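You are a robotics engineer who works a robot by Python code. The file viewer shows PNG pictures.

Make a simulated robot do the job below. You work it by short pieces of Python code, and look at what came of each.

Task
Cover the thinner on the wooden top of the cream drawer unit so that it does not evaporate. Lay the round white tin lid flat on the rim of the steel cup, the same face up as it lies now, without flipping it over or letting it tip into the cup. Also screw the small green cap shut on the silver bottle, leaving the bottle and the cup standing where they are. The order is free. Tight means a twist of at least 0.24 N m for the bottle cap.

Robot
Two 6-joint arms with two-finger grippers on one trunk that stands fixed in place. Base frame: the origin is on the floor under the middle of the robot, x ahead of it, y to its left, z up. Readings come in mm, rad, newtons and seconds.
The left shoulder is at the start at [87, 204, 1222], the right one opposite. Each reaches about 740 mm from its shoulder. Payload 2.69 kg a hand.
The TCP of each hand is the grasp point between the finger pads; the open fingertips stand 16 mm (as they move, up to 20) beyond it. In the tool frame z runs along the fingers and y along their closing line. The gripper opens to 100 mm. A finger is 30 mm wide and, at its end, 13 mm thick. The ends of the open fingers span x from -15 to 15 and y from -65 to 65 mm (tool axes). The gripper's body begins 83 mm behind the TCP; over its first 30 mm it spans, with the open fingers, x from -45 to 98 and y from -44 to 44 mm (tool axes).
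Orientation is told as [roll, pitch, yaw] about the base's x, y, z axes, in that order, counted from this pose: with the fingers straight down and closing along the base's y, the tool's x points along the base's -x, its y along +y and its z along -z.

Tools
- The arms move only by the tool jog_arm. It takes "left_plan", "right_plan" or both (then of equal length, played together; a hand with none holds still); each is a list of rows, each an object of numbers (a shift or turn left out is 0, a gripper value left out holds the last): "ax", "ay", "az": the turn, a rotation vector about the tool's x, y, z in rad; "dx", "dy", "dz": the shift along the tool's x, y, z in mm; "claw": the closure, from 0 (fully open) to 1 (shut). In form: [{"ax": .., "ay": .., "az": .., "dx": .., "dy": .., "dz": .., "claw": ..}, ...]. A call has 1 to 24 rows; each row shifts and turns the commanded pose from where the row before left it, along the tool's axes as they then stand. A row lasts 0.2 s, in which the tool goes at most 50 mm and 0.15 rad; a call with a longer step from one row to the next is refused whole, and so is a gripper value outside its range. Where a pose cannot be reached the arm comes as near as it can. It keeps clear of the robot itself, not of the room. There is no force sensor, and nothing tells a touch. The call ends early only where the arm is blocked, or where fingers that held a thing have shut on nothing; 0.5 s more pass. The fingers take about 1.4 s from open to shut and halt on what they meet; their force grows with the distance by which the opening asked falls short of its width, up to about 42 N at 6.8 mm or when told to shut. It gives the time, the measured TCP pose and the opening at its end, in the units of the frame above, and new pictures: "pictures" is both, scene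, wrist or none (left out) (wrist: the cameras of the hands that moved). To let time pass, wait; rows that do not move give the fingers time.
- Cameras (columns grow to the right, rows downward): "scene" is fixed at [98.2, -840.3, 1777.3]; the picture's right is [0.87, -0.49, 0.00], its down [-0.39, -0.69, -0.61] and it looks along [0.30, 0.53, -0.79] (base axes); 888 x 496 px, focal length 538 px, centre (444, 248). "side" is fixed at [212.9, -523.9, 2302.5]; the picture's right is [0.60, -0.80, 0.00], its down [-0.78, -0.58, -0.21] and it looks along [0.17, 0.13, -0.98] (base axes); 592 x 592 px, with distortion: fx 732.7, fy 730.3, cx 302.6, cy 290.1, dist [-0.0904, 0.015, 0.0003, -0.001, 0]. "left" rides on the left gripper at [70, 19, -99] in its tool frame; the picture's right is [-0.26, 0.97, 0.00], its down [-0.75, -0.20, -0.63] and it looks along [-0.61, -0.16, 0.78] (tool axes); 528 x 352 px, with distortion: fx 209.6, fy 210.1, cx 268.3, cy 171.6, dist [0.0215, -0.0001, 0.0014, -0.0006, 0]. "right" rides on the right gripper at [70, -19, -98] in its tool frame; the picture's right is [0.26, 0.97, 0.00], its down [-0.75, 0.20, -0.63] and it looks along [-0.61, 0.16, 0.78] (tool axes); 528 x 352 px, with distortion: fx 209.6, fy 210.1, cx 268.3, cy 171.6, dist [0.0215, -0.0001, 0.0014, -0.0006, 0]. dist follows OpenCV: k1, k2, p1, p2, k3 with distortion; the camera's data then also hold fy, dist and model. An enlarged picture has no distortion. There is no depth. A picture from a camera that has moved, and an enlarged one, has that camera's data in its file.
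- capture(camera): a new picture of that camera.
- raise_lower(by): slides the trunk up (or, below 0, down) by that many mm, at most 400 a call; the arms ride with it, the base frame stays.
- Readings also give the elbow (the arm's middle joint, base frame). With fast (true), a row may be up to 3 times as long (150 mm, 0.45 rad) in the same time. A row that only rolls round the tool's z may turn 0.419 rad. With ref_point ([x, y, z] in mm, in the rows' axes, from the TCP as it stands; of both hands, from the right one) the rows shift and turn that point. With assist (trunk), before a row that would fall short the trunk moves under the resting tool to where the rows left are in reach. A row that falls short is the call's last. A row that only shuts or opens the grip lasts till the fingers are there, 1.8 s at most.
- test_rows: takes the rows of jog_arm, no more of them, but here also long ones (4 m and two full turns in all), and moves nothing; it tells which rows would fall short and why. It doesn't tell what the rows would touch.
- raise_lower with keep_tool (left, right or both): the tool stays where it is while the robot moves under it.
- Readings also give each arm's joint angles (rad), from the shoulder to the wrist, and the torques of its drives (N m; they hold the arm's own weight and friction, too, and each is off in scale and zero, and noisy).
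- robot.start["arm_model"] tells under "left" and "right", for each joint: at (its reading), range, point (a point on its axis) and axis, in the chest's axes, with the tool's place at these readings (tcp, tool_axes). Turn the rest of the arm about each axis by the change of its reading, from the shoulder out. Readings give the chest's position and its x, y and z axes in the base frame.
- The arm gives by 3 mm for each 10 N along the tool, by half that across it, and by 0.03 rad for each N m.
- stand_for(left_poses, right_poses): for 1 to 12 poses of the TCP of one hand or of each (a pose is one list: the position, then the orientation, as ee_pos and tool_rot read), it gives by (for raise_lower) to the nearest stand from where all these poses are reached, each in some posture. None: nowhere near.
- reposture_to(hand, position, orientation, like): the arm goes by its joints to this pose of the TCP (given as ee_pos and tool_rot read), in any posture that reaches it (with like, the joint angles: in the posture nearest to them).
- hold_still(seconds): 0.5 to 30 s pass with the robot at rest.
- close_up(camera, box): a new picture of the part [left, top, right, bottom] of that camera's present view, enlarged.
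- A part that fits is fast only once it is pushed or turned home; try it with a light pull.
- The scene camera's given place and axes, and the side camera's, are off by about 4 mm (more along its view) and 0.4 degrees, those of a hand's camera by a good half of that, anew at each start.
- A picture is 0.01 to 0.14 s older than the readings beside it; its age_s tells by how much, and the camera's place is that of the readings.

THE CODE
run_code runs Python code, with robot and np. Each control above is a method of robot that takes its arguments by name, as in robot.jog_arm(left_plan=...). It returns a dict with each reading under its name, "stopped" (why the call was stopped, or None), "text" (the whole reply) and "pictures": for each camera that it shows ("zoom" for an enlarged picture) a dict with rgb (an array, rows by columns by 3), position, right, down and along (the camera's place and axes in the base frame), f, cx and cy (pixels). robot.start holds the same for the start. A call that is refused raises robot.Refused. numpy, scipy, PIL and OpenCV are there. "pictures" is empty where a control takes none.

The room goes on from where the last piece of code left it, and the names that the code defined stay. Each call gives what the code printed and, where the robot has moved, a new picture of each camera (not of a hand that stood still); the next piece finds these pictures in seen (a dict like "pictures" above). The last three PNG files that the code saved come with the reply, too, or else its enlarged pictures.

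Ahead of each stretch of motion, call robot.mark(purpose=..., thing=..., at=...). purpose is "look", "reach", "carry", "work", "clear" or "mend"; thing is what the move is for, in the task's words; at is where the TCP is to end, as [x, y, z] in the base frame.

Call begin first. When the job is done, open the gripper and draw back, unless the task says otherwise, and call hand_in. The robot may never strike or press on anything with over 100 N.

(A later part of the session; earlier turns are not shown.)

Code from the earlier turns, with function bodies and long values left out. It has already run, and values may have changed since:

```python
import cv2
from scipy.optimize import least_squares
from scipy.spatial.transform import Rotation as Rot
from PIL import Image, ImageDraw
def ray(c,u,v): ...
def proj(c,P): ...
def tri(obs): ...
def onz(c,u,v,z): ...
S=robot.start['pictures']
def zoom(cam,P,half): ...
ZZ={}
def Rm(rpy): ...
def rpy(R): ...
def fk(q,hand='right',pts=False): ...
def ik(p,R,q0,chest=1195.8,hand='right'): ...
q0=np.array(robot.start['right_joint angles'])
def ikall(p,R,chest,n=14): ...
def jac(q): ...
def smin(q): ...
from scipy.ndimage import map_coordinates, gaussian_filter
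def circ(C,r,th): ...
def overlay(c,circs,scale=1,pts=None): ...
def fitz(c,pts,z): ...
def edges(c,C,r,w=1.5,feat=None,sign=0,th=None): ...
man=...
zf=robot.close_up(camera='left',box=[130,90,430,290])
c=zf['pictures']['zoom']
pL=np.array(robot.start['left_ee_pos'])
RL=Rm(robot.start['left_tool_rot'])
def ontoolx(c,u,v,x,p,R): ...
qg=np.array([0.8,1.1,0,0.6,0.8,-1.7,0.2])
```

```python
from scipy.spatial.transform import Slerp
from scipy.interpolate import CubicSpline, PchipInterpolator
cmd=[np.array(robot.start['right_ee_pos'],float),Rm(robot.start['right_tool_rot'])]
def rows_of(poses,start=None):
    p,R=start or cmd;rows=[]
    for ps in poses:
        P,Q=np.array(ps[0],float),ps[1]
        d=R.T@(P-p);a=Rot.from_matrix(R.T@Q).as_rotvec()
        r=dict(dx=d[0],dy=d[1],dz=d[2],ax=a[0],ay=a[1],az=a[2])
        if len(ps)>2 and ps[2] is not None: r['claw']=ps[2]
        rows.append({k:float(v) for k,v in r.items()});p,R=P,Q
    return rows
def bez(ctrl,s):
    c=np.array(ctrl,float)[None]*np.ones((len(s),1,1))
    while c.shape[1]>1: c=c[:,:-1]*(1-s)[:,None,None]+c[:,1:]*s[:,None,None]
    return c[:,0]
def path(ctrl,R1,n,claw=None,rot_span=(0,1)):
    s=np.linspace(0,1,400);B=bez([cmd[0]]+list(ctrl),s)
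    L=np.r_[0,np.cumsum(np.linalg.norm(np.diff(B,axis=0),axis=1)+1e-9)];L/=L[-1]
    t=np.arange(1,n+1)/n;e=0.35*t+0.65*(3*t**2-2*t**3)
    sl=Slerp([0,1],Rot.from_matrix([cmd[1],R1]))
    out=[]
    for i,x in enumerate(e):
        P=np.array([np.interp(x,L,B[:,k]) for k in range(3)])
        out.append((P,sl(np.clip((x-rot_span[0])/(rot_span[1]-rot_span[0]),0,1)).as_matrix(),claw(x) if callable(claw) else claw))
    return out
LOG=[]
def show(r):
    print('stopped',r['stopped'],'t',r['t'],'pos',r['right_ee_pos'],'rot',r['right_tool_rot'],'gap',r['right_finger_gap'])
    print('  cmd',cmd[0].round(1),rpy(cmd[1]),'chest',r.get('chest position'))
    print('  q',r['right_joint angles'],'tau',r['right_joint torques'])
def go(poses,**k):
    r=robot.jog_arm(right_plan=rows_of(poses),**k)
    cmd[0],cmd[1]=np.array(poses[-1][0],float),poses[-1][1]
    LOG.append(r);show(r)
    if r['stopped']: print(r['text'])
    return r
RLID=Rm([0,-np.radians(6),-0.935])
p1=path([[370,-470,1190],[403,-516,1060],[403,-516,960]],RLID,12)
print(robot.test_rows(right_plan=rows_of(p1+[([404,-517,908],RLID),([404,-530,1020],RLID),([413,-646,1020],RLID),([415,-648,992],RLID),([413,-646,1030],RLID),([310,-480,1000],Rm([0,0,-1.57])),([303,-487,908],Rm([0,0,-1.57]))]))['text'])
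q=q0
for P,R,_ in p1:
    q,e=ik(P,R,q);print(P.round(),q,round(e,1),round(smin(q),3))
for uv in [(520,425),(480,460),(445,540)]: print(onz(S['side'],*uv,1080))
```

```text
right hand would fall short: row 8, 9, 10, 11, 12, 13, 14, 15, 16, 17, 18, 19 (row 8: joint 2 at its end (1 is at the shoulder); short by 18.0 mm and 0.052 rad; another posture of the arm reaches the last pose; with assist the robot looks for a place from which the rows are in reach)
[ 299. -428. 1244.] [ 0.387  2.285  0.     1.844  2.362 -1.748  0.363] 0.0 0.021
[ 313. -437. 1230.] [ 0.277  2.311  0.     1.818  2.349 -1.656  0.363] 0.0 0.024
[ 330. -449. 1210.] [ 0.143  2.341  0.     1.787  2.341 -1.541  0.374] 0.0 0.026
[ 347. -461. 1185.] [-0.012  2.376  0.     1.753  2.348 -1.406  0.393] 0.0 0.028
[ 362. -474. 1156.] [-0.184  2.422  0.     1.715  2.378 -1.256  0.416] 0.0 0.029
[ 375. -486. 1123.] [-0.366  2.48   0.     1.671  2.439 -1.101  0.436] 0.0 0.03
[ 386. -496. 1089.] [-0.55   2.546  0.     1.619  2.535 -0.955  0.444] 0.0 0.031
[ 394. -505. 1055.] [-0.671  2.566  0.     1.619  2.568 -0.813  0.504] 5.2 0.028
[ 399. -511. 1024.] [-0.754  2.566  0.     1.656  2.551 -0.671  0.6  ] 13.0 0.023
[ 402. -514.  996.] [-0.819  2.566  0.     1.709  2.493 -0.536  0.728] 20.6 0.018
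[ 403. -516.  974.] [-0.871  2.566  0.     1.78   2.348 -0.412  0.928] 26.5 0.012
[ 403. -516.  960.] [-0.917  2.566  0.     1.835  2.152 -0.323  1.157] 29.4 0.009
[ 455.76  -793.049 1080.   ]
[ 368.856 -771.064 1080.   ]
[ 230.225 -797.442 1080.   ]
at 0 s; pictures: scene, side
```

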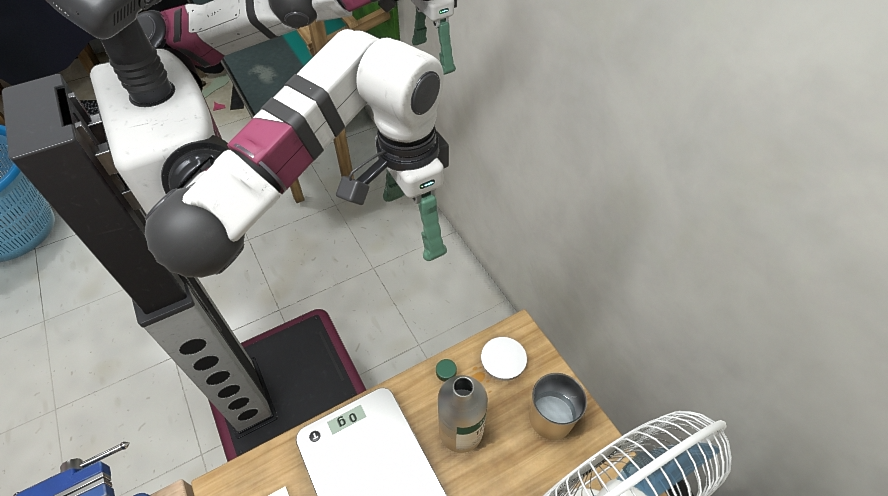

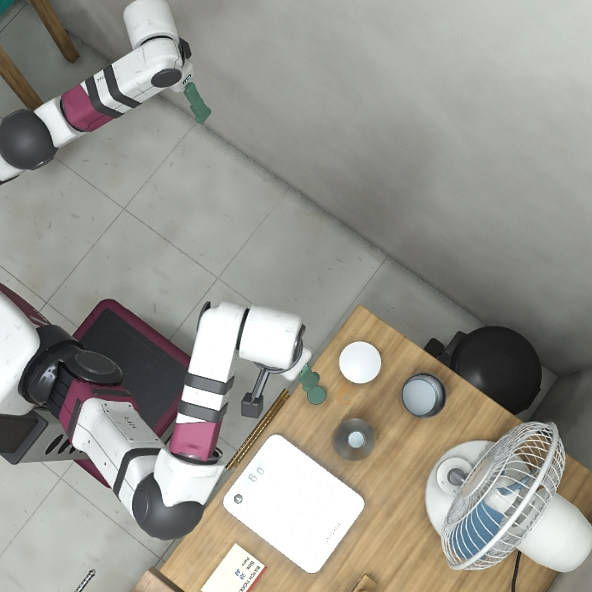

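```python
print('wall',onz(S['side'],385,255,0),onz(S['side'],200,122,0))
for zt in (975,1000):
    qt,e=ik([400,-513,zt],RLID,[0.3,1.0,0,1.5,1.0,-1.8,0.9]);print(qt,e)
    for s in np.linspace(0,1,11):
        q=q0+(qt-q0)*s;p,R,pts,_=fk(q,pts=True);print(round(s,1),(p+[0,0,1195.8]).round(),R[:,2].round(2),'elbow',(pts[3]+[0,0,1195.8]).round())
q=qt
for P,R,ch in [([404,-517,908],RLID,1196),([404,-530,1020],RLID,1196),([408,-590,1020],RLID,1196),([413,-646,1020],RLID,1196),([415,-648,992],RLID,1196),([413,-646,1030],RLID,1196),([390,-570,1030],RLID,1196),([360,-510,1000],Rm([0,-.04,-1.3]),1196),([303,-487,970],Rm([0,0,-1.57]),1196),([303,-487,940],Rm([0,0,-1.57]),1196),([303,-487,908],Rm([0,0,-1.57]),1196)]:
    q,e=ik(P,R,q,ch);print(P,q,round(e,1),round(smin(q),3),np.sign(np.linalg.det(jac(q))))
```

```text
wall [ 864.558 -371.825    0.   ] [872.059 404.144   0.   ]
[ 0.276  1.2    0.     1.761  1.164 -1.857  1.176] 3.3648391524119e-13
0.0 [ 289. -423. 1251.] [-0. -0. -1.] elbow [  54. -436. 1378.]
0.1 [ 307. -442. 1231.] [ 0.01 -0.01 -1.  ] elbow [  69. -453. 1357.]
0.2 [ 324. -460. 1209.] [ 0.03 -0.02 -1.  ] elbow [  83. -467. 1333.]
0.3 [ 339. -475. 1185.] [ 0.04 -0.03 -1.  ] elbow [  96. -478. 1308.]
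0.4 [ 354. -488. 1158.] [ 0.05 -0.04 -1.  ] elbow [ 108. -486. 1281.]
0.5 [ 366. -499. 1130.] [ 0.06 -0.04 -1.  ] elbow [ 118. -492. 1253.]
0.6 [ 377. -507. 1101.] [ 0.06 -0.05 -1.  ] elbow [ 128. -495. 1224.]
0.7 [ 386. -512. 1070.] [ 0.07 -0.06 -1.  ] elbow [ 135. -494. 1194.]
0.8 [ 393. -515. 1039.] [ 0.07 -0.07 -1.  ] elbow [ 142. -491. 1165.]
0.9 [ 398. -515. 1007.] [ 0.07 -0.08 -0.99] elbow [ 147. -485. 1135.]
1.0 [ 401. -513.  975.] [ 0.06 -0.08 -0.99] elbow [ 150. -476. 1106.]
[ 0.308  1.261  0.     1.772  1.236 -1.881  1.2  ] 4.911568586519114e-12
0.0 [ 289. -423. 1251.] [-0. -0. -1.] elbow [  54. -436. 1378.]
0.1 [ 305. -441. 1233.] [ 0.01 -0.01 -1.  ] elbow [  68. -452. 1358.]
0.2 [ 321. -458. 1213.] [ 0.02 -0.02 -1.  ] elbow [  81. -465. 1336.]
0.3 [ 336. -472. 1190.] [ 0.03 -0.03 -1.  ] elbow [  93. -476. 1313.]
0.4 [ 349. -485. 1167.] [ 0.04 -0.04 -1.  ] elbow [ 105. -485. 1288.]
0.5 [ 362. -495. 1141.] [ 0.05 -0.05 -1.  ] elbow [ 116. -491. 1262.]
0.6 [ 373. -504. 1115.] [ 0.06 -0.05 -1.  ] elbow [ 125. -494. 1235.]
0.7 [ 382. -509. 1087.] [ 0.06 -0.06 -1.  ] elbow [ 134. -495. 1207.]
0.8 [ 390. -513. 1058.] [ 0.07 -0.07 -1.  ] elbow [ 141. -493. 1180.]
0.9 [ 396. -514. 1029.] [ 0.07 -0.08 -0.99] elbow [ 147. -488. 1152.]
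1.0 [ 401. -513. 1000.] [ 0.06 -0.08 -0.99] elbow [ 152. -481. 1124.]
[404, -517, 908] [ 0.245  1.012  0.     1.646  0.943 -1.793  1.052] 0.0 0.067 -1.0
[404, -530, 1020] [ 0.372  1.285  0.     1.683  1.246 -1.91   1.131] 0.0 0.049 -1.0
[408, -590, 1020] [ 0.498  1.243  0.     1.344  1.098 -1.899  0.829] 0.0 0.045 -1.0
[413, -646, 1020] [ 0.821  1.15   0.     0.76   0.768 -1.812  0.404] 0.0 0.021 -1.0
[415, -648, 992] [ 0.802  1.114  0.     0.702  0.75  -1.736  0.381] 0.0 0.019 -1.0
[413, -646, 1030] [ 0.85   1.156  0.     0.749  0.754 -1.831  0.395] 0.0 0.02 -1.0
[390, -570, 1030] [ 0.347  1.375  0.     1.553  1.294 -1.843  0.996] 0.0 0.044 -1.0
[360, -510, 1000] [ 0.103  1.49   0.     1.869  1.484 -1.691  1.625] 0.0 0.038 -1.0
[303, -487, 970] [-0.469  1.996  0.     2.037  1.785 -0.998  1.923] 8.9 0.0 1.0
[303, -487, 940] [-0.422  1.787  0.     2.074  1.577 -1.104  1.989] 0.0 0.014 -1.0
[303, -487, 908] [-0.284  1.471  0.     2.049  1.367 -1.371  1.971] 0.0 0.037 -1.0
at 0 s; pictures: none, as the robot has not moved
```

```python
def clear(q,ch):
    p,R,pts,ax=fk(q,pts=True);pts=pts+[0,0,ch]
    w=pts[4]+ax[4]*160
    segs=[(pts[1],pts[3]),(pts[3],pts[4]),(pts[4],w),(w,pts[5]),(pts[5],p+[0,0,ch]-83*R[:,2])]
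    out=[]
    for a,b in segs:
        X=a+(b-a)*np.linspace(0,1,30)[:,None]
        h=np.linalg.norm(X[:,:2]-[272,-590],axis=1)
        d1=np.hypot(np.maximum(h-18,0),np.maximum(X[:,2]-1076,0));d2=np.hypot(np.maximum(h-38,0),np.maximum(X[:,2]-1030,0))
        out.append(int(min(d1.min(),d2.min())))
    return out,pts[3].round(),w.round()
q=qt
for P,R,ch in [([400,-513,975],RLID,1196),([404,-517,908],RLID,1196),([404,-530,1020],RLID,1196),([408,-590,1020],RLID,1196),([413,-646,1020],RLID,1196),([415,-648,992],RLID,1196),([303,-487,908],Rm([0,0,-1.57]),1196),([303,-487,908],Rm([0,0,-1.57]),1380)]:
    q,e=ik(P,R,q,ch);print(P,clear(q,ch))
```

```text
[400, -513, 975] ([149, 109, 109, 167, 114], array([ 150., -476., 1106.]), array([ 375., -440., 1173.]))
[404, -517, 908] ([146, 99, 99, 137, 112], array([ 154., -452., 1057.]), array([ 385., -443., 1107.]))
[404, -530, 1020] ([150, 120, 120, 193, 128], array([ 160., -481., 1136.]), array([ 381., -457., 1218.]))
[408, -590, 1020] ([142, 106, 106, 182, 116], array([ 184., -474., 1138.]), array([ 402., -516., 1219.]))
[413, -646, 1020] ([152, 116, 116, 188, 129], array([ 241., -449., 1161.]), array([ 430., -579., 1222.]))
[415, -648, 992] ([149, 106, 106, 168, 118], array([ 244., -445., 1151.]), array([ 433., -582., 1194.]))
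[303, -487, 908] ([230, 162, 131, 97, 70], array([  60., -499., 1165.]), array([ 282., -434., 1113.]))
[303, -487, 908] ([268, 199, 149, 97, 70], array([  77., -399., 1160.]), array([ 307., -430., 1113.]))
at 0 s; pictures: none, as the robot has not moved
```

```python
PH=[402,-515,970]
qt,e=ik(PH,RLID,[0.3,1.0,0,1.5,1.0,-1.8,0.9])
ZR0={n:robot.close_up(camera='right',box=b)['pictures']['zoom'] for n,b in dict(lid=[166,66,254,125],cap=[188,18,276,77],cup=[80,66,168,125],bot=[70,0,158,59]).items()}
robot.mark(purpose='reach',thing='round white tin lid',at=[404,-517,908])
r=robot.reposture_to(hand='right',position=PH,orientation=[float(x) for x in rpy(RLID)],like=[float(x) for x in qt])
cmd=[np.array(PH,float),RLID];show(r);LOG.append(r)
Image.fromarray(np.vstack([np.hstack([ZR0['lid']['rgb'],ZR0['cap']['rgb']]),np.hstack([ZR0['bot']['rgb'],ZR0['cup']['rgb']])])).save('c.png')
```

```text
stopped None t 2.4 pos [401.5, -514.5, 969.3] rot [0.004, -0.104, -0.931] gap 100.2
  cmd [ 402. -515.  970.] [ 0.    -0.105 -0.935] chest [-0.8, -0.2, 1196.3]
  q [0.274, 1.182, 0.0, 1.742, 1.143, -1.848, 1.15] tau [8.31, 8.31, 0.03, 1.62, -1.04, 0.16, 0.0]
at 2 s; pictures: scene, right, side, c.png
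```

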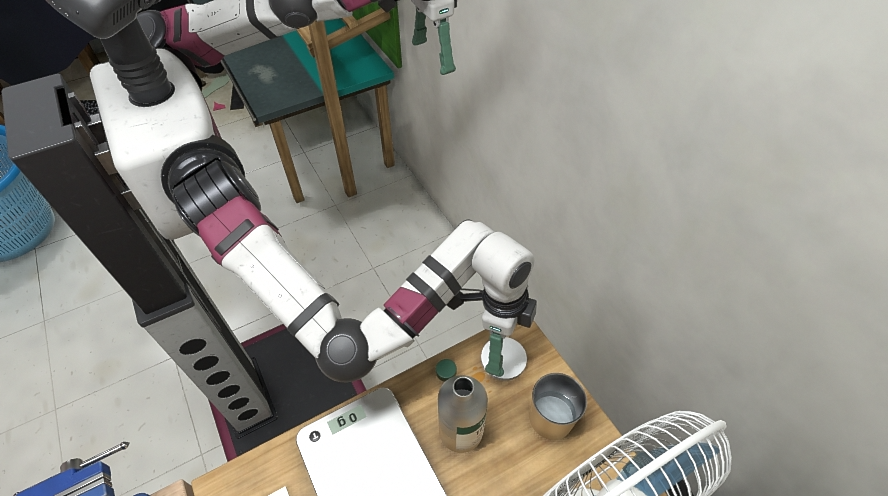

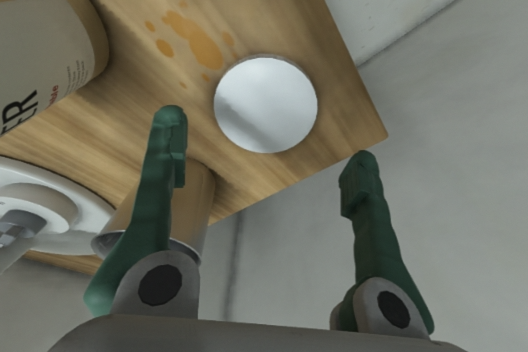

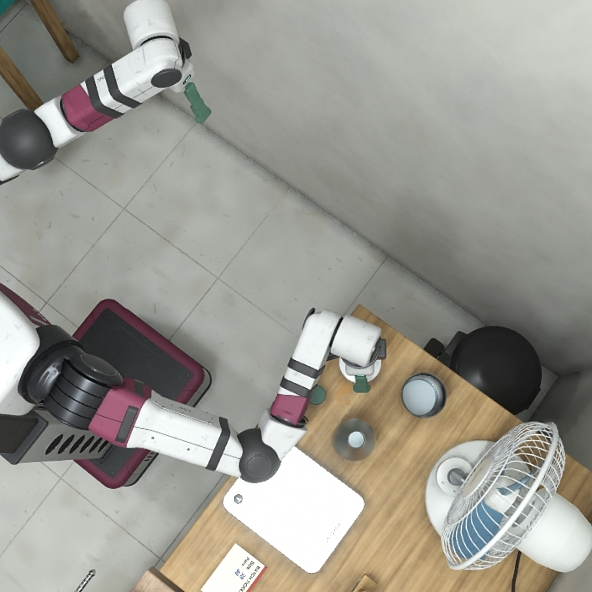

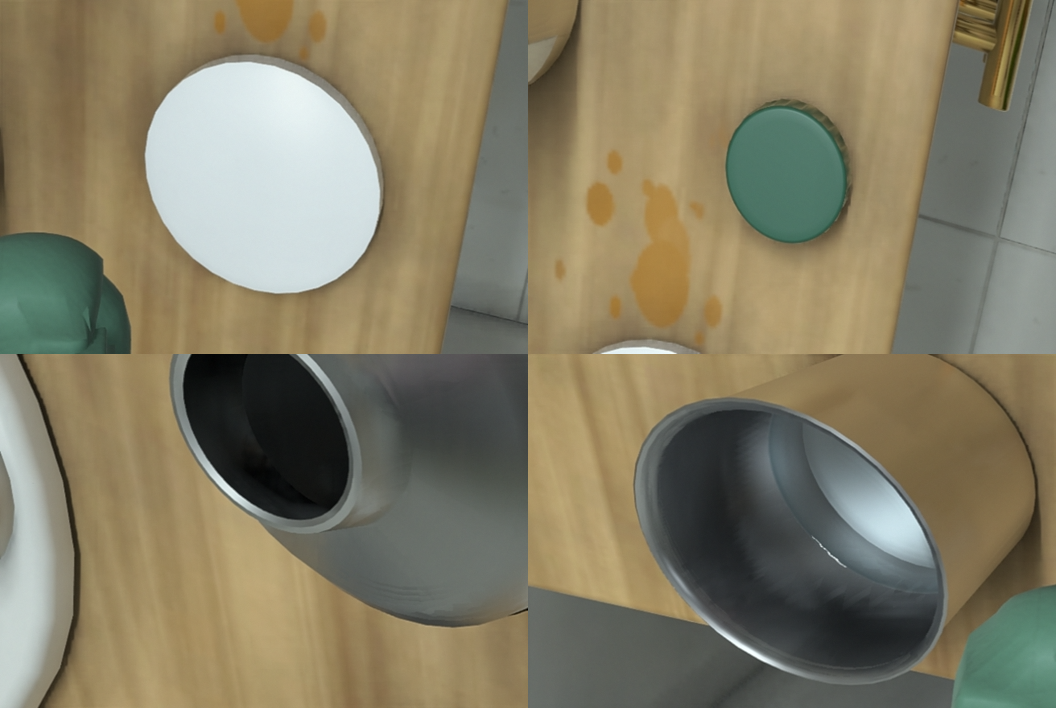

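```python
def cu(cam,b): return robot.close_up(camera=cam,box=b)['pictures']['zoom']
ZR1=dict(lid=cu('right',[180,45,350,160]),stain=cu('right',[120,0,260,94]),corner=cu('right',[335,105,423,164]),full=seen['right'])
ZS1=cu('scene',[450,310,540,393]);ZD1=cu('side',[300,335,399,434])
Image.fromarray(np.hstack([ZR1[k]['rgb'] for k in('lid','stain','corner')])).save('a.png')
Image.fromarray(ZS1['rgb']).save('b.png');Image.fromarray(ZD1['rgb']).save('c.png')
```

```text
at 2 s; pictures: a.png, b.png, c.png
```

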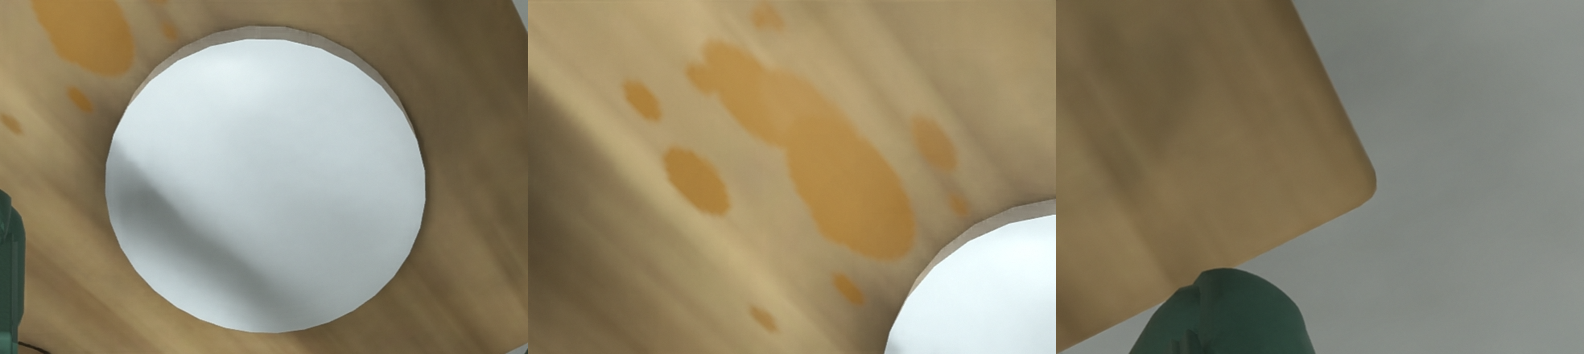

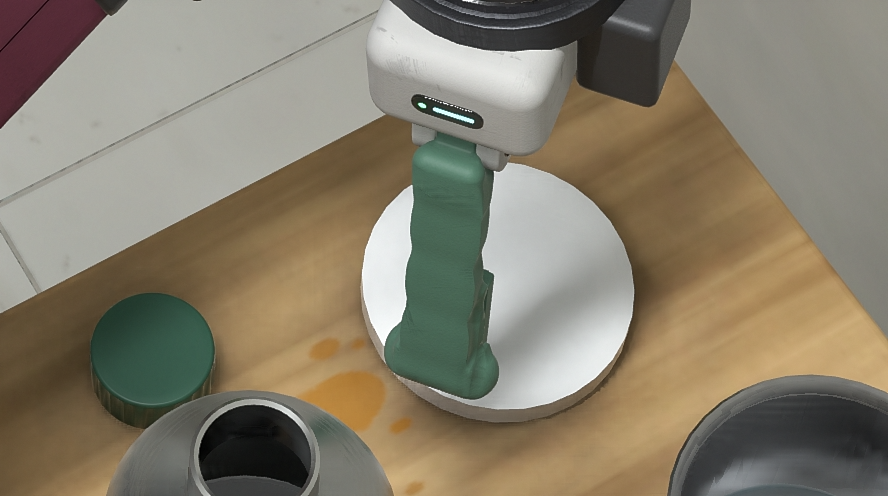

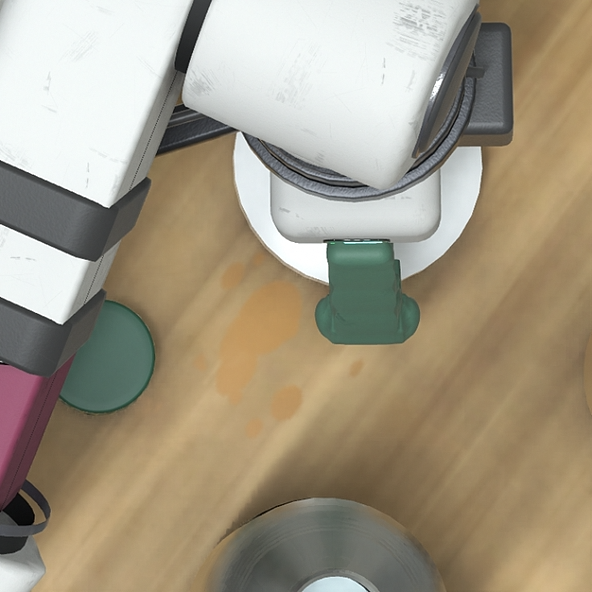

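```python
def auto(c,pts,z,w=1.2,**k):
    C,r,_=fitz(c,pts,z)
    E=edges(c,C,r,w,**k);C,r,e=fitz(c,E,z)
    E=edges(c,C,r,w*.6,**k);C,r,e=fitz(c,E,z)
    d=np.array([np.linalg.norm(onz(c,u,v,z)[:2]-C[:2])-r for u,v in E]);E=E[np.abs(d)<max(3*e,.15)]
    print(C,round(r,2),round(e,3),len(E));return E,C,r
blue=lambda im:im[...,2]
gr=lambda im:im[...,1]-im[...,0]
CO=[] # circle observations: name, camera name, pose id, camera, points
ov=[]
def addc(n,cam,pid,c,pts,z,**k):
    E,C,r=auto(c,pts,z,**k);CO.append((n,cam,pid,c,E));ov.append(cv2.resize(overlay(c,[(C,r)],pts=E),None,fx=400/c['rgb'].shape[0],fy=400/c['rgb'].shape[0]))
for k,(p,z) in man.items():
    kw=dict(feat=blue,sign=-1) if k[0]=='lid' else dict(feat=gr,sign=-1) if k[0]=='cap' else {}
    addc(k[0],k[1],None,ZZ[k],p,z,**kw)
addc('lid','right',0,ZR0['lid'],[(145,160),(245,61),(382,195),(280,293)],898,feat=blue,sign=-1)
addc('cap','right',0,ZR0['cap'],[(198,170),(252,106),(318,182),(265,243)],904,feat=gr,sign=-1)
addc('bot','right',0,ZR0['bot'],[(170,20),(360,100),(305,179),(215,125)],1072)
addc('cup','right',0,ZR0['cup'],[(106,130),(205,44),(418,240),(325,330)],980)
addc('lid','right',1,ZR1['lid'],[(106,180),(262,39),(425,185),(265,332)],898,feat=blue,sign=-1)
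def tile(ims,W=2000):
    rows=[[]]
    for i in ims:
        if sum(x.shape[1] for x in rows[-1])+i.shape[1]>W: rows.append([])
        rows[-1].append(i)
    out=[]
    for r in rows:
        H=max(x.shape[0] for x in r);h=np.hstack([np.pad(x,((0,H-x.shape[0]),(0,0),(0,0))) for x in r]);out.append(h)
    W=max(h.shape[1] for h in out)
    return np.vstack([np.pad(h,((0,0),(0,W-h.shape[1]),(0,0))) for h in out])
Image.fromarray(tile(ov)).save('a.png')
PO=[('s1','scene',None,ZZ['lid','scene'],(360,439)),('s1','side',None,ZZ['lid','side'],(300.5,495.5)),('s1','right',0,ZR0['cap'],(32,269.5)),('s1','right',1,ZR1['stain'],(235.5,318.5)),
('s2','scene',None,ZZ['lid','scene'],(347,379)),('s2','side',None,ZZ['lid','side'],(267,442)),('s2','right',0,ZR0['cap'],(87.5,307)),('s2','right',1,ZR1['stain'],(320.5,289)),
('s3','side',None,ZZ['lid','side'],(229,532)),('s3','right',0,ZR0['cap'],(72,204)),('s3','right',1,ZR1['stain'],(169,181)),
('s4','side',None,ZZ['lid','side'],(194,558)),('s4','right',0,ZR0['cap'],(87,162)),('s4','right',1,ZR1['stain'],(115,101)),
('s5','scene',None,ZZ['lid','scene'],(275,307)),('s5','side',None,ZZ['lid','side'],(173,402)),('s5','right',0,ZR0['cap'],(185,311)),('s5','right',1,ZR1['stain'],(407,144))]
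KO=[] # known points
def toolpt(r,t): return np.array(r['right_ee_pos'])+Rm(r['right_tool_rot'])@np.array(t,float)
KO+=[(toolpt(r,[0,-58.5,9.5]),'scene',None,ZS1,(441.5,364),1.0),(toolpt(r,[0,-58.5,9.5]),'side',None,ZD1,(368,321),1.0)]
def adj(c,d):
    B=np.array([c['right'],c['down'],c['along']]).T;B2=B@Rot.from_rotvec(d[3:]/1000).as_matrix()
    o=dict(c);o.update(position=c['position']+B@d[:3],right=B2[:,0],down=B2[:,1],along=B2[:,2]);return o
def onzv(c,E,z):
    d=np.outer((E[:,0]-c['cx'])/c['f'],c['right'])+np.outer((E[:,1]-c['cy'])/c['f'],c['down'])+c['along']
    return c['position']+d*((z-c['position'][2])/d[:,2])[:,None]
V=dict(scene=np.zeros(6),side=np.zeros(6),right=np.zeros(6),table=np.array([889.]),lid=np.array([404,-517,898,40.3]),cap=np.array([303,-487,904,18.]),bot=np.array([272,-590,1072,15.]),cup=np.array([413,-646,980,41.6]))
def BA():
    for o in CO+PO:
        if o[2] is not None: V.setdefault(('p',o[2]),np.zeros(6))
    for o in PO: V.setdefault(o[0],np.array([340.,-530]))
    keys=list(V);sz=np.cumsum([0]+[len(V[k]) for k in keys])
    def un(x): return {k:x[sz[i]:sz[i+1]] for i,k in enumerate(keys)}
    def f(x):
        v=un(x);res=[v['scene']/[3,3,5,5,5,5],v['side']/[3,3,5,5,5,5],v['right']/[1.7,1.7,2.5,3,3,3]]
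        res+=[v[k]/[.3,.3,.3,1,1,1] for k in keys if k[0]=='p' and isinstance(k,tuple)]
        cc=lambda cam,pid,c:adj(c,v[cam]+(v['p',pid] if pid is not None else 0))
        for n,cam,pid,c,E in CO:
            P=onzv(cc(cam,pid,c),E,v[n][2]);res.append((np.linalg.norm(P[:,:2]-v[n][:2],axis=1)-v[n][3])/(0.1*np.sqrt(len(E))))
        for n,cam,pid,c,uv in PO:
            res.append((onzv(cc(cam,pid,c),np.array([uv],float),v['table'][0])[0,:2]-v[n])/.35)
        for P,cam,pid,c,uv,s in KO:
            res.append((onzv(cc(cam,pid,c),np.array([uv],float),P[2])[0,:2]-P[:2])/s)
        return np.concatenate(res)
    s=least_squares(f,np.concatenate([V[k] for k in keys]));V.update(un(s.x));sd=un(np.sqrt(np.diag(np.linalg.pinv(s.jac.T@s.jac))))
    print('cost',s.cost)
    for k in keys: print(k,V[k].round(2),'+-',sd[k].round(1))
BA()
```

```text
[ 402.828 -515.637  898.   ] 40.51 0.065 72
[ 407.532 -516.535  898.   ] 40.25 0.049 69
[ 300.702 -486.595  904.   ] 18.12 0.037 71
[ 306.491 -486.49   904.   ] 18.14 0.044 60
[ 268.894 -590.764 1072.   ] 14.06 0.187 56
[ 275.493 -588.054 1072.   ] 15.04 0.019 62
[ 411.266 -645.246  980.   ] 41.73 0.092 44
[ 416.534 -644.117  980.   ] 41.61 0.033 69
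[ 408.091 -519.818  898.   ] 41.21 0.043 70
[ 304.381 -489.067  904.   ] 18.38 0.02 72
[ 272.794 -592.116 1072.   ] 15.16 0.135 35
[ 417.129 -649.313  980.   ] 41.85 0.118 54
[ 406.928 -523.028  898.   ] 43.36 0.054 68
cost 56.037950357928494
scene [ 2.79 -2.62  1.34 -0.77 -1.48  3.49] +- [1.5 1.9 2.1 2.1 1.9 2.6]
side [ 1.15  4.19 -1.66 -0.64 -2.43 -1.15] +- [2.1 2.1 2.9 1.5 1.6 2.4]
right [ 0.23 -2.31  1.28  1.13 -1.32  1.13] +- [0.8 1.  1.2 1.7 2.  2.1]
table [897.19] +- [1.6]
lid [ 400.9  -517.98  908.01   40.  ] +- [0.6 0.6 1.6 0.1]
cap [ 300.54 -488.24  912.19   17.97] +- [0.6 0.6 1.7 0.1]
bot [ 270.4  -589.8  1073.97   14.64] +- [0.6 0.5 1.6 0.1]
cup [ 410.8  -645.2   985.3    41.26] +- [0.7 0.6 1.6 0.1]
('p', 0) [ 0.15 -0.12 -0.    0.34  0.14 -0.03] +- [0.3 0.3 0.3 0.9 0.9 0.9]
('p', 1) [-0.14  0.04  0.02 -0.21 -0.29  0.16] +- [0.3 0.3 0.3 1.  1.  1. ]
s1 [ 348.32 -556.62] +- [0.6 0.6]
s2 [ 355.25 -538.44] +- [0.6 0.6]
s3 [ 325.9 -545.2] +- [0.6 0.6]
s4 [ 313.09 -541.42] +- [0.6 0.6]
s5 [ 348.21 -507.29] +- [0.6 0.6]
at 2 s; pictures: a.png
```

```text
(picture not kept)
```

```python
CO=[o for o in CO if o[0]!='bot'];ov=[]
gray=lambda im:im.mean(2)
V['boti']=np.array([270.,-590,1074,13.3])
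addc('bot','scene',None,ZZ['bot','scene'],man['bot','scene'][0],1072,feat=gray,sign=-1,w=.9)
addc('bot','side',None,ZZ['bot','side'],man['bot','side'][0],1072,feat=gray,sign=-1,w=.9)
addc('bot','right',0,ZR0['bot'],[(170,20),(360,100),(305,179),(215,125)],1072,feat=blue,sign=-1,w=.9)
del V['boti']
BA()
FL=cu('right',[125,98,213,198]);FR=cu('right',[318,140,406,228]);PL=cu('right',[110,245,205,320]);PR=cu('right',[345,270,440,340])
Image.fromarray(tile(ov)).save('a.png')
ims=[]
for c in (FL,FR):
    ca=adj(c,V['right']);pts=[]
    for sy in (-1,1):
        for x in (-8.5,8.5):
            C=toolpt(r,[x,sy*58.5,9.5]);d=C-ca['position'];d/=np.linalg.norm(d);a=np.cross(d,[0,0,1]);a/=np.linalg.norm(a);b=np.cross(d,a)
            pts+=list(proj(ca,np.array([C+6.5*(a*np.cos(t)+b*np.sin(t)) for t in np.linspace(0,6.28,30)])))
    ims.append(overlay(c,[],2,pts))
Image.fromarray(np.vstack([np.hstack(ims),np.hstack([overlay(PL,[],2),overlay(PR,[],2)])])).save('b.png')
```

```text
[ 269.176 -590.014 1072.   ] 14.75 0.11 61
[ 275.51  -588.024 1072.   ] 15.03 0.027 55
[ 273.267 -591.818 1072.   ] 15.05 0.068 43
cost 23.107628200466316
scene [ 2.7  -0.87  2.74  0.57 -1.72  0.68] +- [1.5 1.9 2.1 2.1 1.9 2.6]
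side [ 1.22  2.41 -0.55 -1.9  -2.28 -0.58] +- [2.1 2.1 2.8 1.5 1.6 2.4]
right [ 0.4  -2.    1.14  1.23 -1.89  1.02] +- [0.8 1.  1.2 1.7 2.  2.1]
table [897.47] +- [1.6]
lid [ 400.94 -518.02  908.4    39.97] +- [0.6 0.6 1.6 0.1]
cap [ 300.78 -488.31  911.79   17.97] +- [0.6 0.6 1.6 0.1]
bot [ 270.77 -589.54 1074.22   14.83] +- [0.6 0.5 1.6 0.1]
cup [ 410.78 -645.1   985.91   41.21] +- [0.7 0.6 1.6 0.1]
('p', 0) [ 0.2  -0.1  -0.04  0.36  0.16 -0.04] +- [0.3 0.3 0.3 0.9 0.9 0.9]
('p', 1) [-0.19  0.04  0.05 -0.22 -0.37  0.15] +- [0.3 0.3 0.3 1.  1.  1. ]
s1 [ 348.45 -556.67] +- [0.6 0.6]
s2 [ 355.36 -538.5 ] +- [0.6 0.6]
s3 [ 326.   -545.24] +- [0.6 0.6]
s4 [ 313.19 -541.45] +- [0.6 0.6]
s5 [ 348.32 -507.36] +- [0.6 0.6]
at 2 s; pictures: a.png
```

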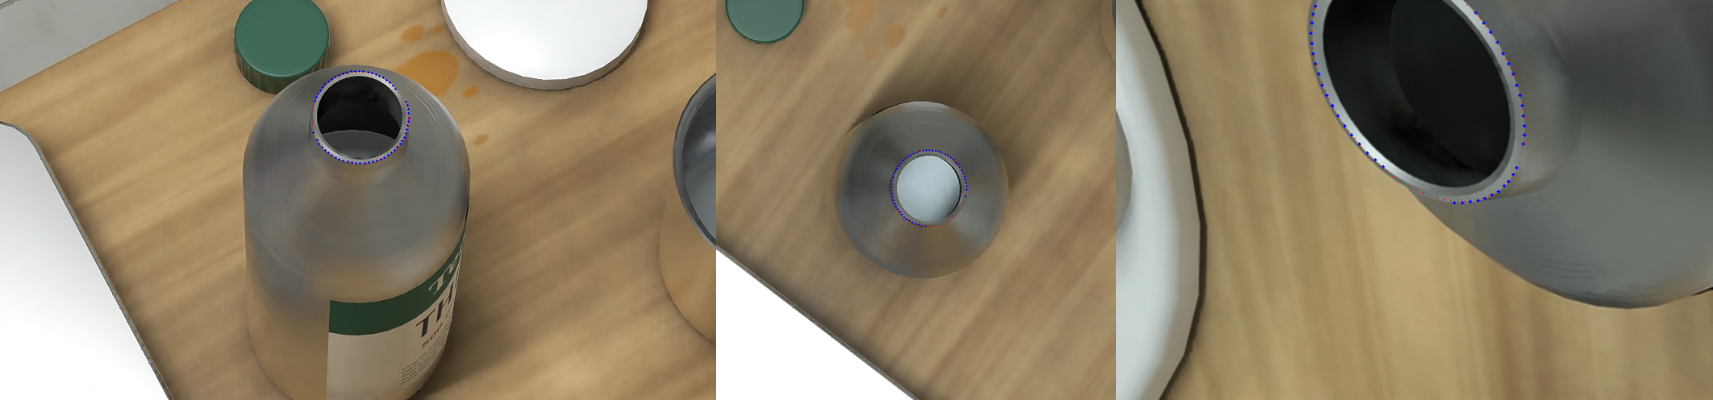

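```python
Image.fromarray(tile(ims+[overlay(PL,[],2),overlay(PR,[],2)],2200)).save('d.png')
```

```text
at 2 s; pictures: none, as the robot has not moved
```

```python
import os
print([ (f,os.path.getsize(f)) for f in os.listdir('.') if len(f)<8])
Image.fromarray(tile(ims,1100)).save('e.png')
```

```text
[('.link', 4096), ('.new', 27), ('a.png', 676757), ('.mark', 0), ('c.png', 406615), ('.shown', 4096), ('d.png', 1413788), ('pics', 4096), ('b.png', 1413788)]
at 2 s; pictures: e.png
```

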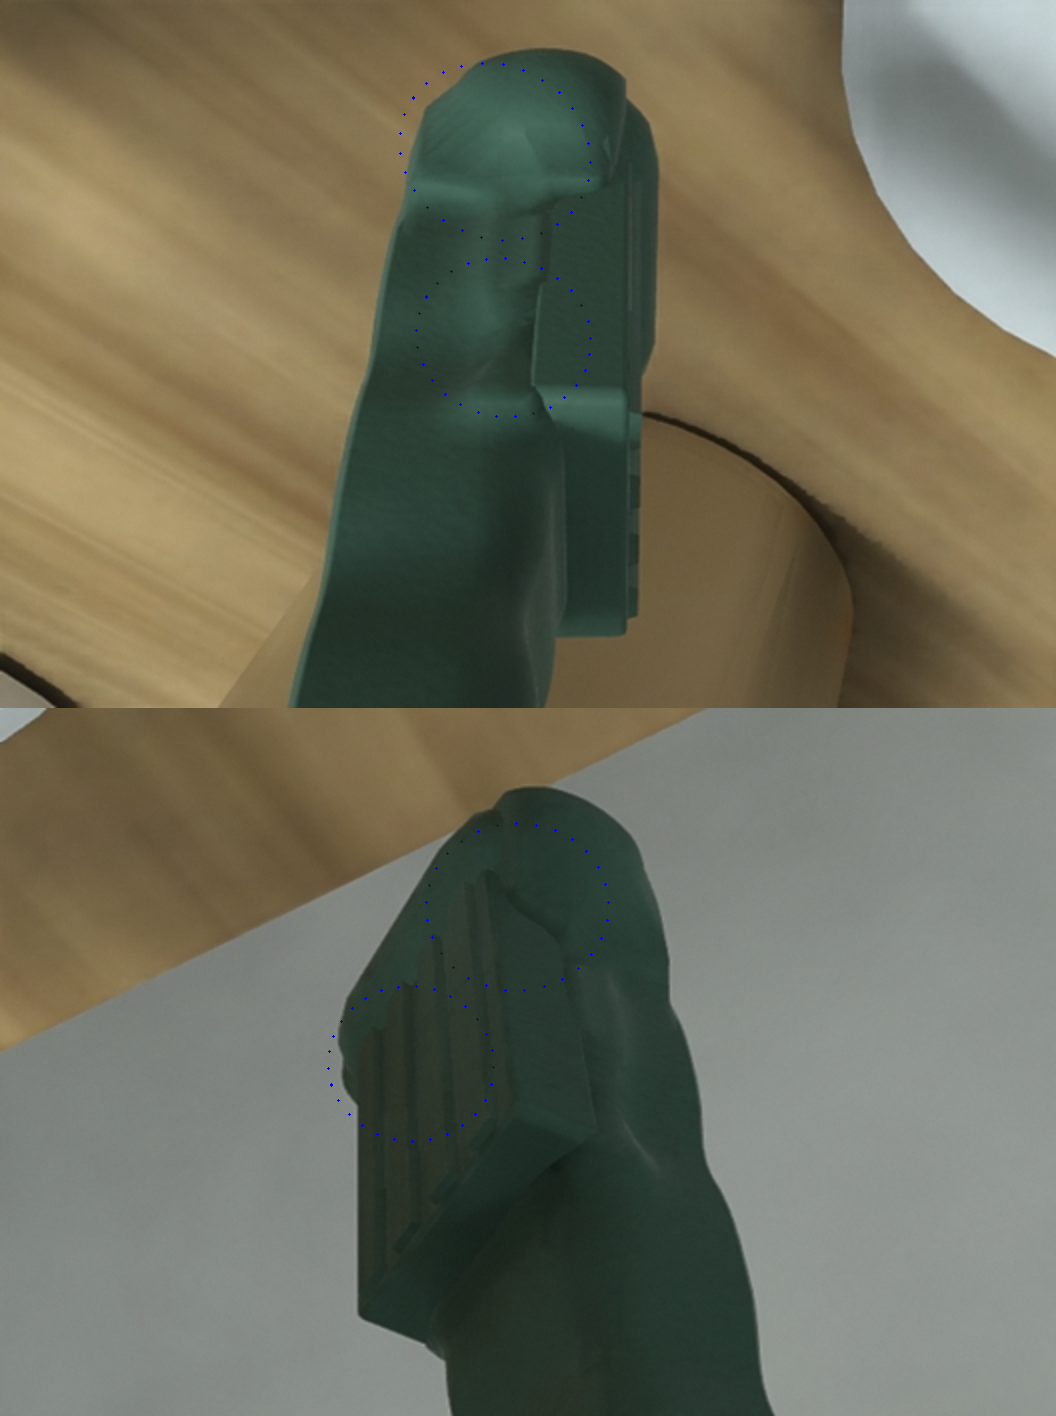

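```python
def darkblob(c):
    g=gaussian_filter(c['rgb'].mean(2),1.5);H,W=g.shape
    im=c['rgb'].astype(float);gg=gaussian_filter(im[...,1]-im[...,0],2)
    m=((g<g[H//2,W//2]+22)&(gg<8)).astype(np.uint8)
    n,l,st,ce=cv2.connectedComponentsWithStats(m);k=l[H//2,W//2];print(st[k],ce[k]);return ce[k]
r1=r
# tool-fixed points: name, signs, camera, reading, picture, pixel, sigma
TO=[('pad',(1,-1,1),'right',r1,FL,(314,196),.2),('pad',(1,1,1),'right',r1,FR,(256,200),.3),('pad',(-1,-1,1),'right',r1,FL,(313,317),.2),('pad',(-1,1,1),'right',r1,FR,(179.5,303),.3),
('pado',(1,-1,1),'right',r1,FL,(267.5,194),.3),('pado',(1,1,1),'right',r1,FR,(297,211),.3),
('piv',(1,-1,1),'right',r1,PL,darkblob(PL),.2),('piv',(1,1,1),'right',r1,PR,darkblob(PR),.2),
('tip',(0,-1,1),'scene',r1,ZS1,(441.5,364),.7),('tip',(0,-1,1),'side',r1,ZD1,(368,320),.7)]
V.update(pad=np.array([11,43,-20.]),pado=np.array([11,48,-22.]),piv=np.array([14,32,-75.]),tip=np.array([0,58,9.]))
KO=[]
PRI={'tip':(np.array([0,58.2,9.2]),np.array([1,1,1.]))}
def BA(verbose=True):
    for o in CO+PO:
        if o[2] is not None: V.setdefault(('p',o[2]),np.zeros(6))
    for o in PO: V.setdefault(o[0],np.array([340.,-530]))
    keys=list(V);sz=np.cumsum([0]+[len(V[k]) for k in keys])
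    def un(x): return {k:x[sz[i]:sz[i+1]] for i,k in enumerate(keys)}
    def f(x):
        v=un(x);res=[v['scene']/[3,3,5,5,5,5],v['side']/[3,3,5,5,5,5],v['right']/[1.7,1.7,2.5,3,3,3]]
        res+=[v[k]/[.3,.3,.3,1,1,1] for k in keys if k[0]=='p' and isinstance(k,tuple)]
        res+=[(v[k]-a)/b for k,(a,b) in PRI.items()]
        cc=lambda cam,pid,c:adj(c,v[cam]+(v['p',pid] if pid is not None else 0))
        for n,cam,pid,c,E in CO:
            P=onzv(cc(cam,pid,c),E,v[n][2]);res.append((np.linalg.norm(P[:,:2]-v[n][:2],axis=1)-v[n][3])/(0.1*np.sqrt(len(E))))
        for n,cam,pid,c,uv in PO:
            res.append((onzv(cc(cam,pid,c),np.array([uv],float),v['table'][0])[0,:2]-v[n])/.35)
        for n,sg,cam,rr,c,uv,s in TO:
            P=toolpt(rr,v[n]*sg);ca=cc(cam,None,c)
            res.append((proj(ca,P)[0]-uv)*((P-ca['position'])@ca['along'])/ca['f']/s)
        return np.concatenate(res)
    s=least_squares(f,np.concatenate([V[k] for k in keys]));V.update(un(s.x));sd=un(np.sqrt(np.diag(np.linalg.pinv(s.jac.T@s.jac))))
    print('cost',s.cost,s.fun[-2*len(TO):].round(1))
    for k in keys:
        if not(isinstance(k,str) and k[0]=='s' and len(k)==2): print(k,V[k].round(2),'+-',sd[k].round(1))
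BA()
```

```text
[  170    93   208   196 30385] [275.03  190.659]
[  189   108   163   188 20273] [270.153 200.098]
cost 34.06757457535259 [-0.   0.3 -0.3 -0.3 -0.5 -0.4 -0.6  0.5  0.1 -0.7 -0.1  0.7  0.1 -0.6 -0.1  0.6 -0.9  0.2 -0.6 -0.7]
scene [ 2.75 -1.9   4.53 -1.06 -1.11  5.02] +- [1.5 1.9 2.1 2.  1.8 2.4]
side [ 3.45  3.5   3.4  -2.44 -3.12  2.5 ] +- [2.  2.  2.7 1.5 1.5 2.1]
right [-2.61 -0.81  0.01  2.6  -0.6   6.24] +- [0.3 1.  1.2 1.6 1.8 1.5]
table [900.01] +- [1.5]
lid [ 399.36 -519.36  910.89   39.76] +- [0.5 0.4 1.5 0.1]
cap [ 299.78 -489.48  914.64   17.89] +- [0.5 0.4 1.6 0.1]
bot [ 269.81 -590.28 1077.13   14.73] +- [0.5 0.4 1.5 0.1]
cup [ 408.83 -645.88  988.1    40.97] +- [0.5 0.5 1.6 0.1]
('p', 0) [ 0.34 -0.25 -0.08  0.97  0.4  -0.05] +- [0.3 0.3 0.3 0.9 0.9 0.9]
('p', 1) [ 0.07  0.22  0.07 -0.57  0.11  0.21] +- [0.3 0.3 0.3 1.  1.  1. ]
pad [ 10.4   42.78 -21.1 ] +- [0.2 0.4 1.6]
pado [ 10.79  47.68 -22.62] +- [0.8 0.7 1.8]
piv [ 11.89  31.82 -74.93] +- [0.6 0.5 1.4]
tip [ 0.   58.49  9.21] +- [1.  0.6 0.9]
at 2 s; pictures: none, as the robot has not moved
```

```python
PG=[398.8,-518.6,920.3]
robot.mark(purpose='reach',thing='round white tin lid',at=PG)
r=go(path([[399,-518.5,950],PG],RLID,4,claw=0.04),pictures='wrist')
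r2=r
ZR2=cu('right',[160,70,370,220])
ca=adj(ZR2,V['right'])
Image.fromarray(overlay(ca,[(V['lid'][:3],V['lid'][3])],2)).save('a.png')
E=edges(ca,V['lid'][:3],V['lid'][3],2.0,feat=blue,sign=-1);print(fitz(ca,E,V['lid'][2]))
ZS2=cu('scene',[450,310,540,393]);Image.fromarray(ZS2['rgb']).save('b.png')
```

```text
stopped None t 3.7 pos [400.4, -518.4, 920.1] rot [0.002, -0.104, -0.94] gap 95.8
  cmd [ 398.8 -518.6  920.3] [ 0.    -0.105 -0.935] chest [-0.7, -0.3, 1196.3]
  q [0.223, 1.065, 0.0, 1.682, 1.002, -1.787, 1.086] tau [8.59, 7.69, 0.09, 1.93, -1.29, 0.17, -0.05]
(array([ 397.428, -519.338,  910.89 ]), np.float64(39.60707676570599), np.float64(0.06932399318936788))
at 4 s; pictures: scene, right, side, a.png, b.png
```

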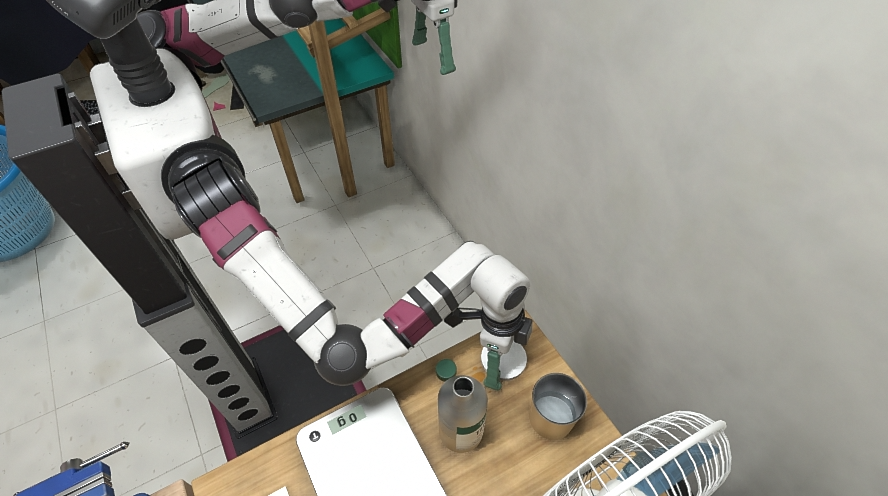

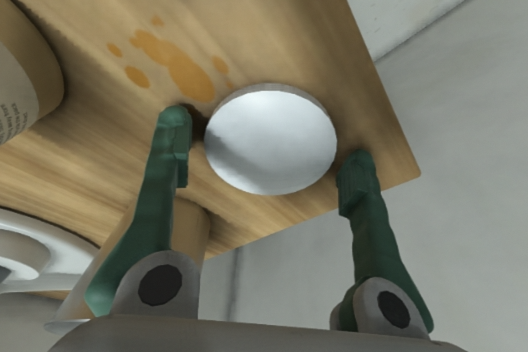

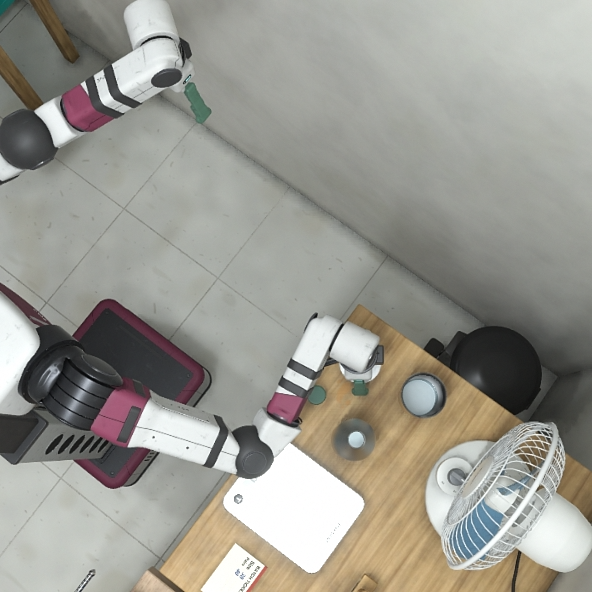

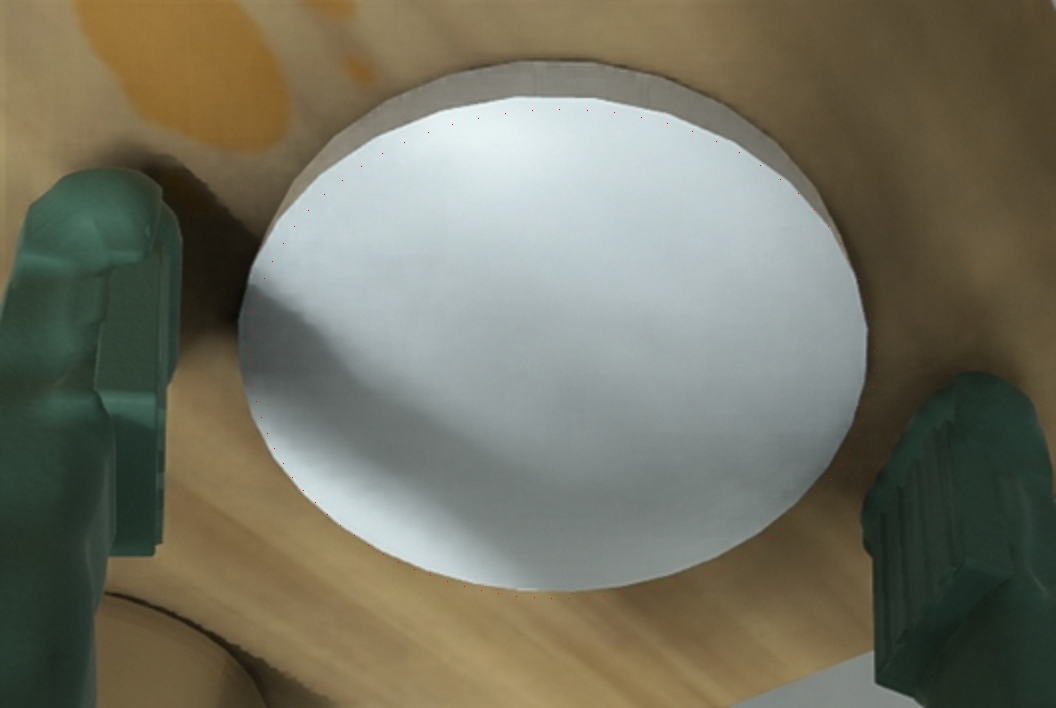

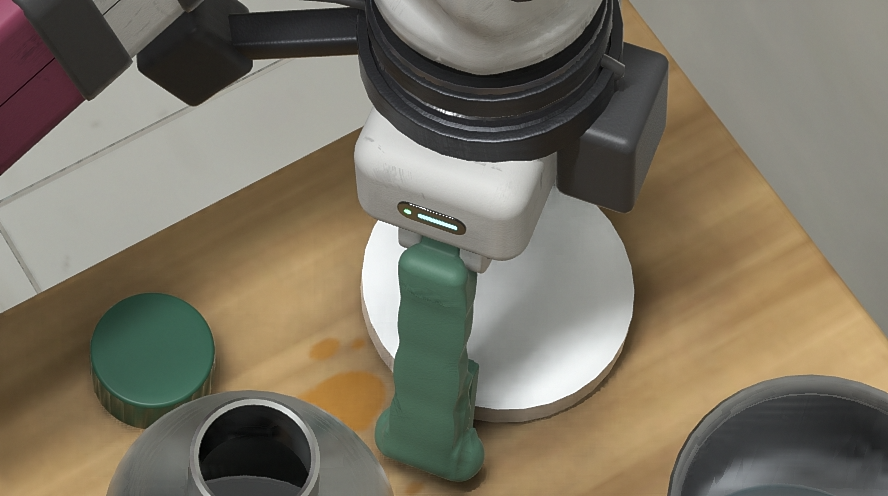

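```python
def intool(r,P): return Rm(r['right_tool_rot']).T@(np.array(P)-r['right_ee_pos'])
for rr,c in ((robot.start,S['right']),(r1,ZR1['lid']),(r2,ZR2)):
    R=Rm(rr['right_tool_rot']);print(intool(rr,c['position']),R.T@c['along'],R.T@c['right'])
def fitr(c,E,rad,z0):
    z=z0
    for i in range(4):
        C,r_,e=fitz(c,E,z);z=c['position'][2]-(c['position'][2]-z)*rad/r_
    return fitz(c,E,z)
E=edges(ca,np.array([397.4,-519.3,910.9]),39.6,1.2,feat=blue,sign=-1)
C,r_,e=fitr(ca,E,39.8,911);print(C,r_,e,intool(r2,C))
# lid thickness from its lower edge
for th in (8,9,10,11,12): print(th,proj(ca,circ(C-[0,0,th],r_,np.linspace(0,6.28,200)))[:,1].min()*2)
```

```text
[ 68.896 -19.004 -97.901] [-0.612  0.163  0.774] [0.257 0.966 0.   ]
[ 69.361 -17.721 -98.202] [-0.606  0.163  0.778] [ 0.26   0.966 -0.   ]
[ 71.326 -20.036 -98.376] [-0.606  0.164  0.778] [ 0.26   0.966 -0.002]
[ 397.707 -519.612  910.383] 39.79999999999958 0.06297411941556419 [ 1.615 -2.908  9.595]
8 63.24503601588833
9 59.525177707731416
10 55.8542666122637
11 52.23134294693193
12 48.655471859458885
at 4 s; pictures: none, as the robot has not moved
```

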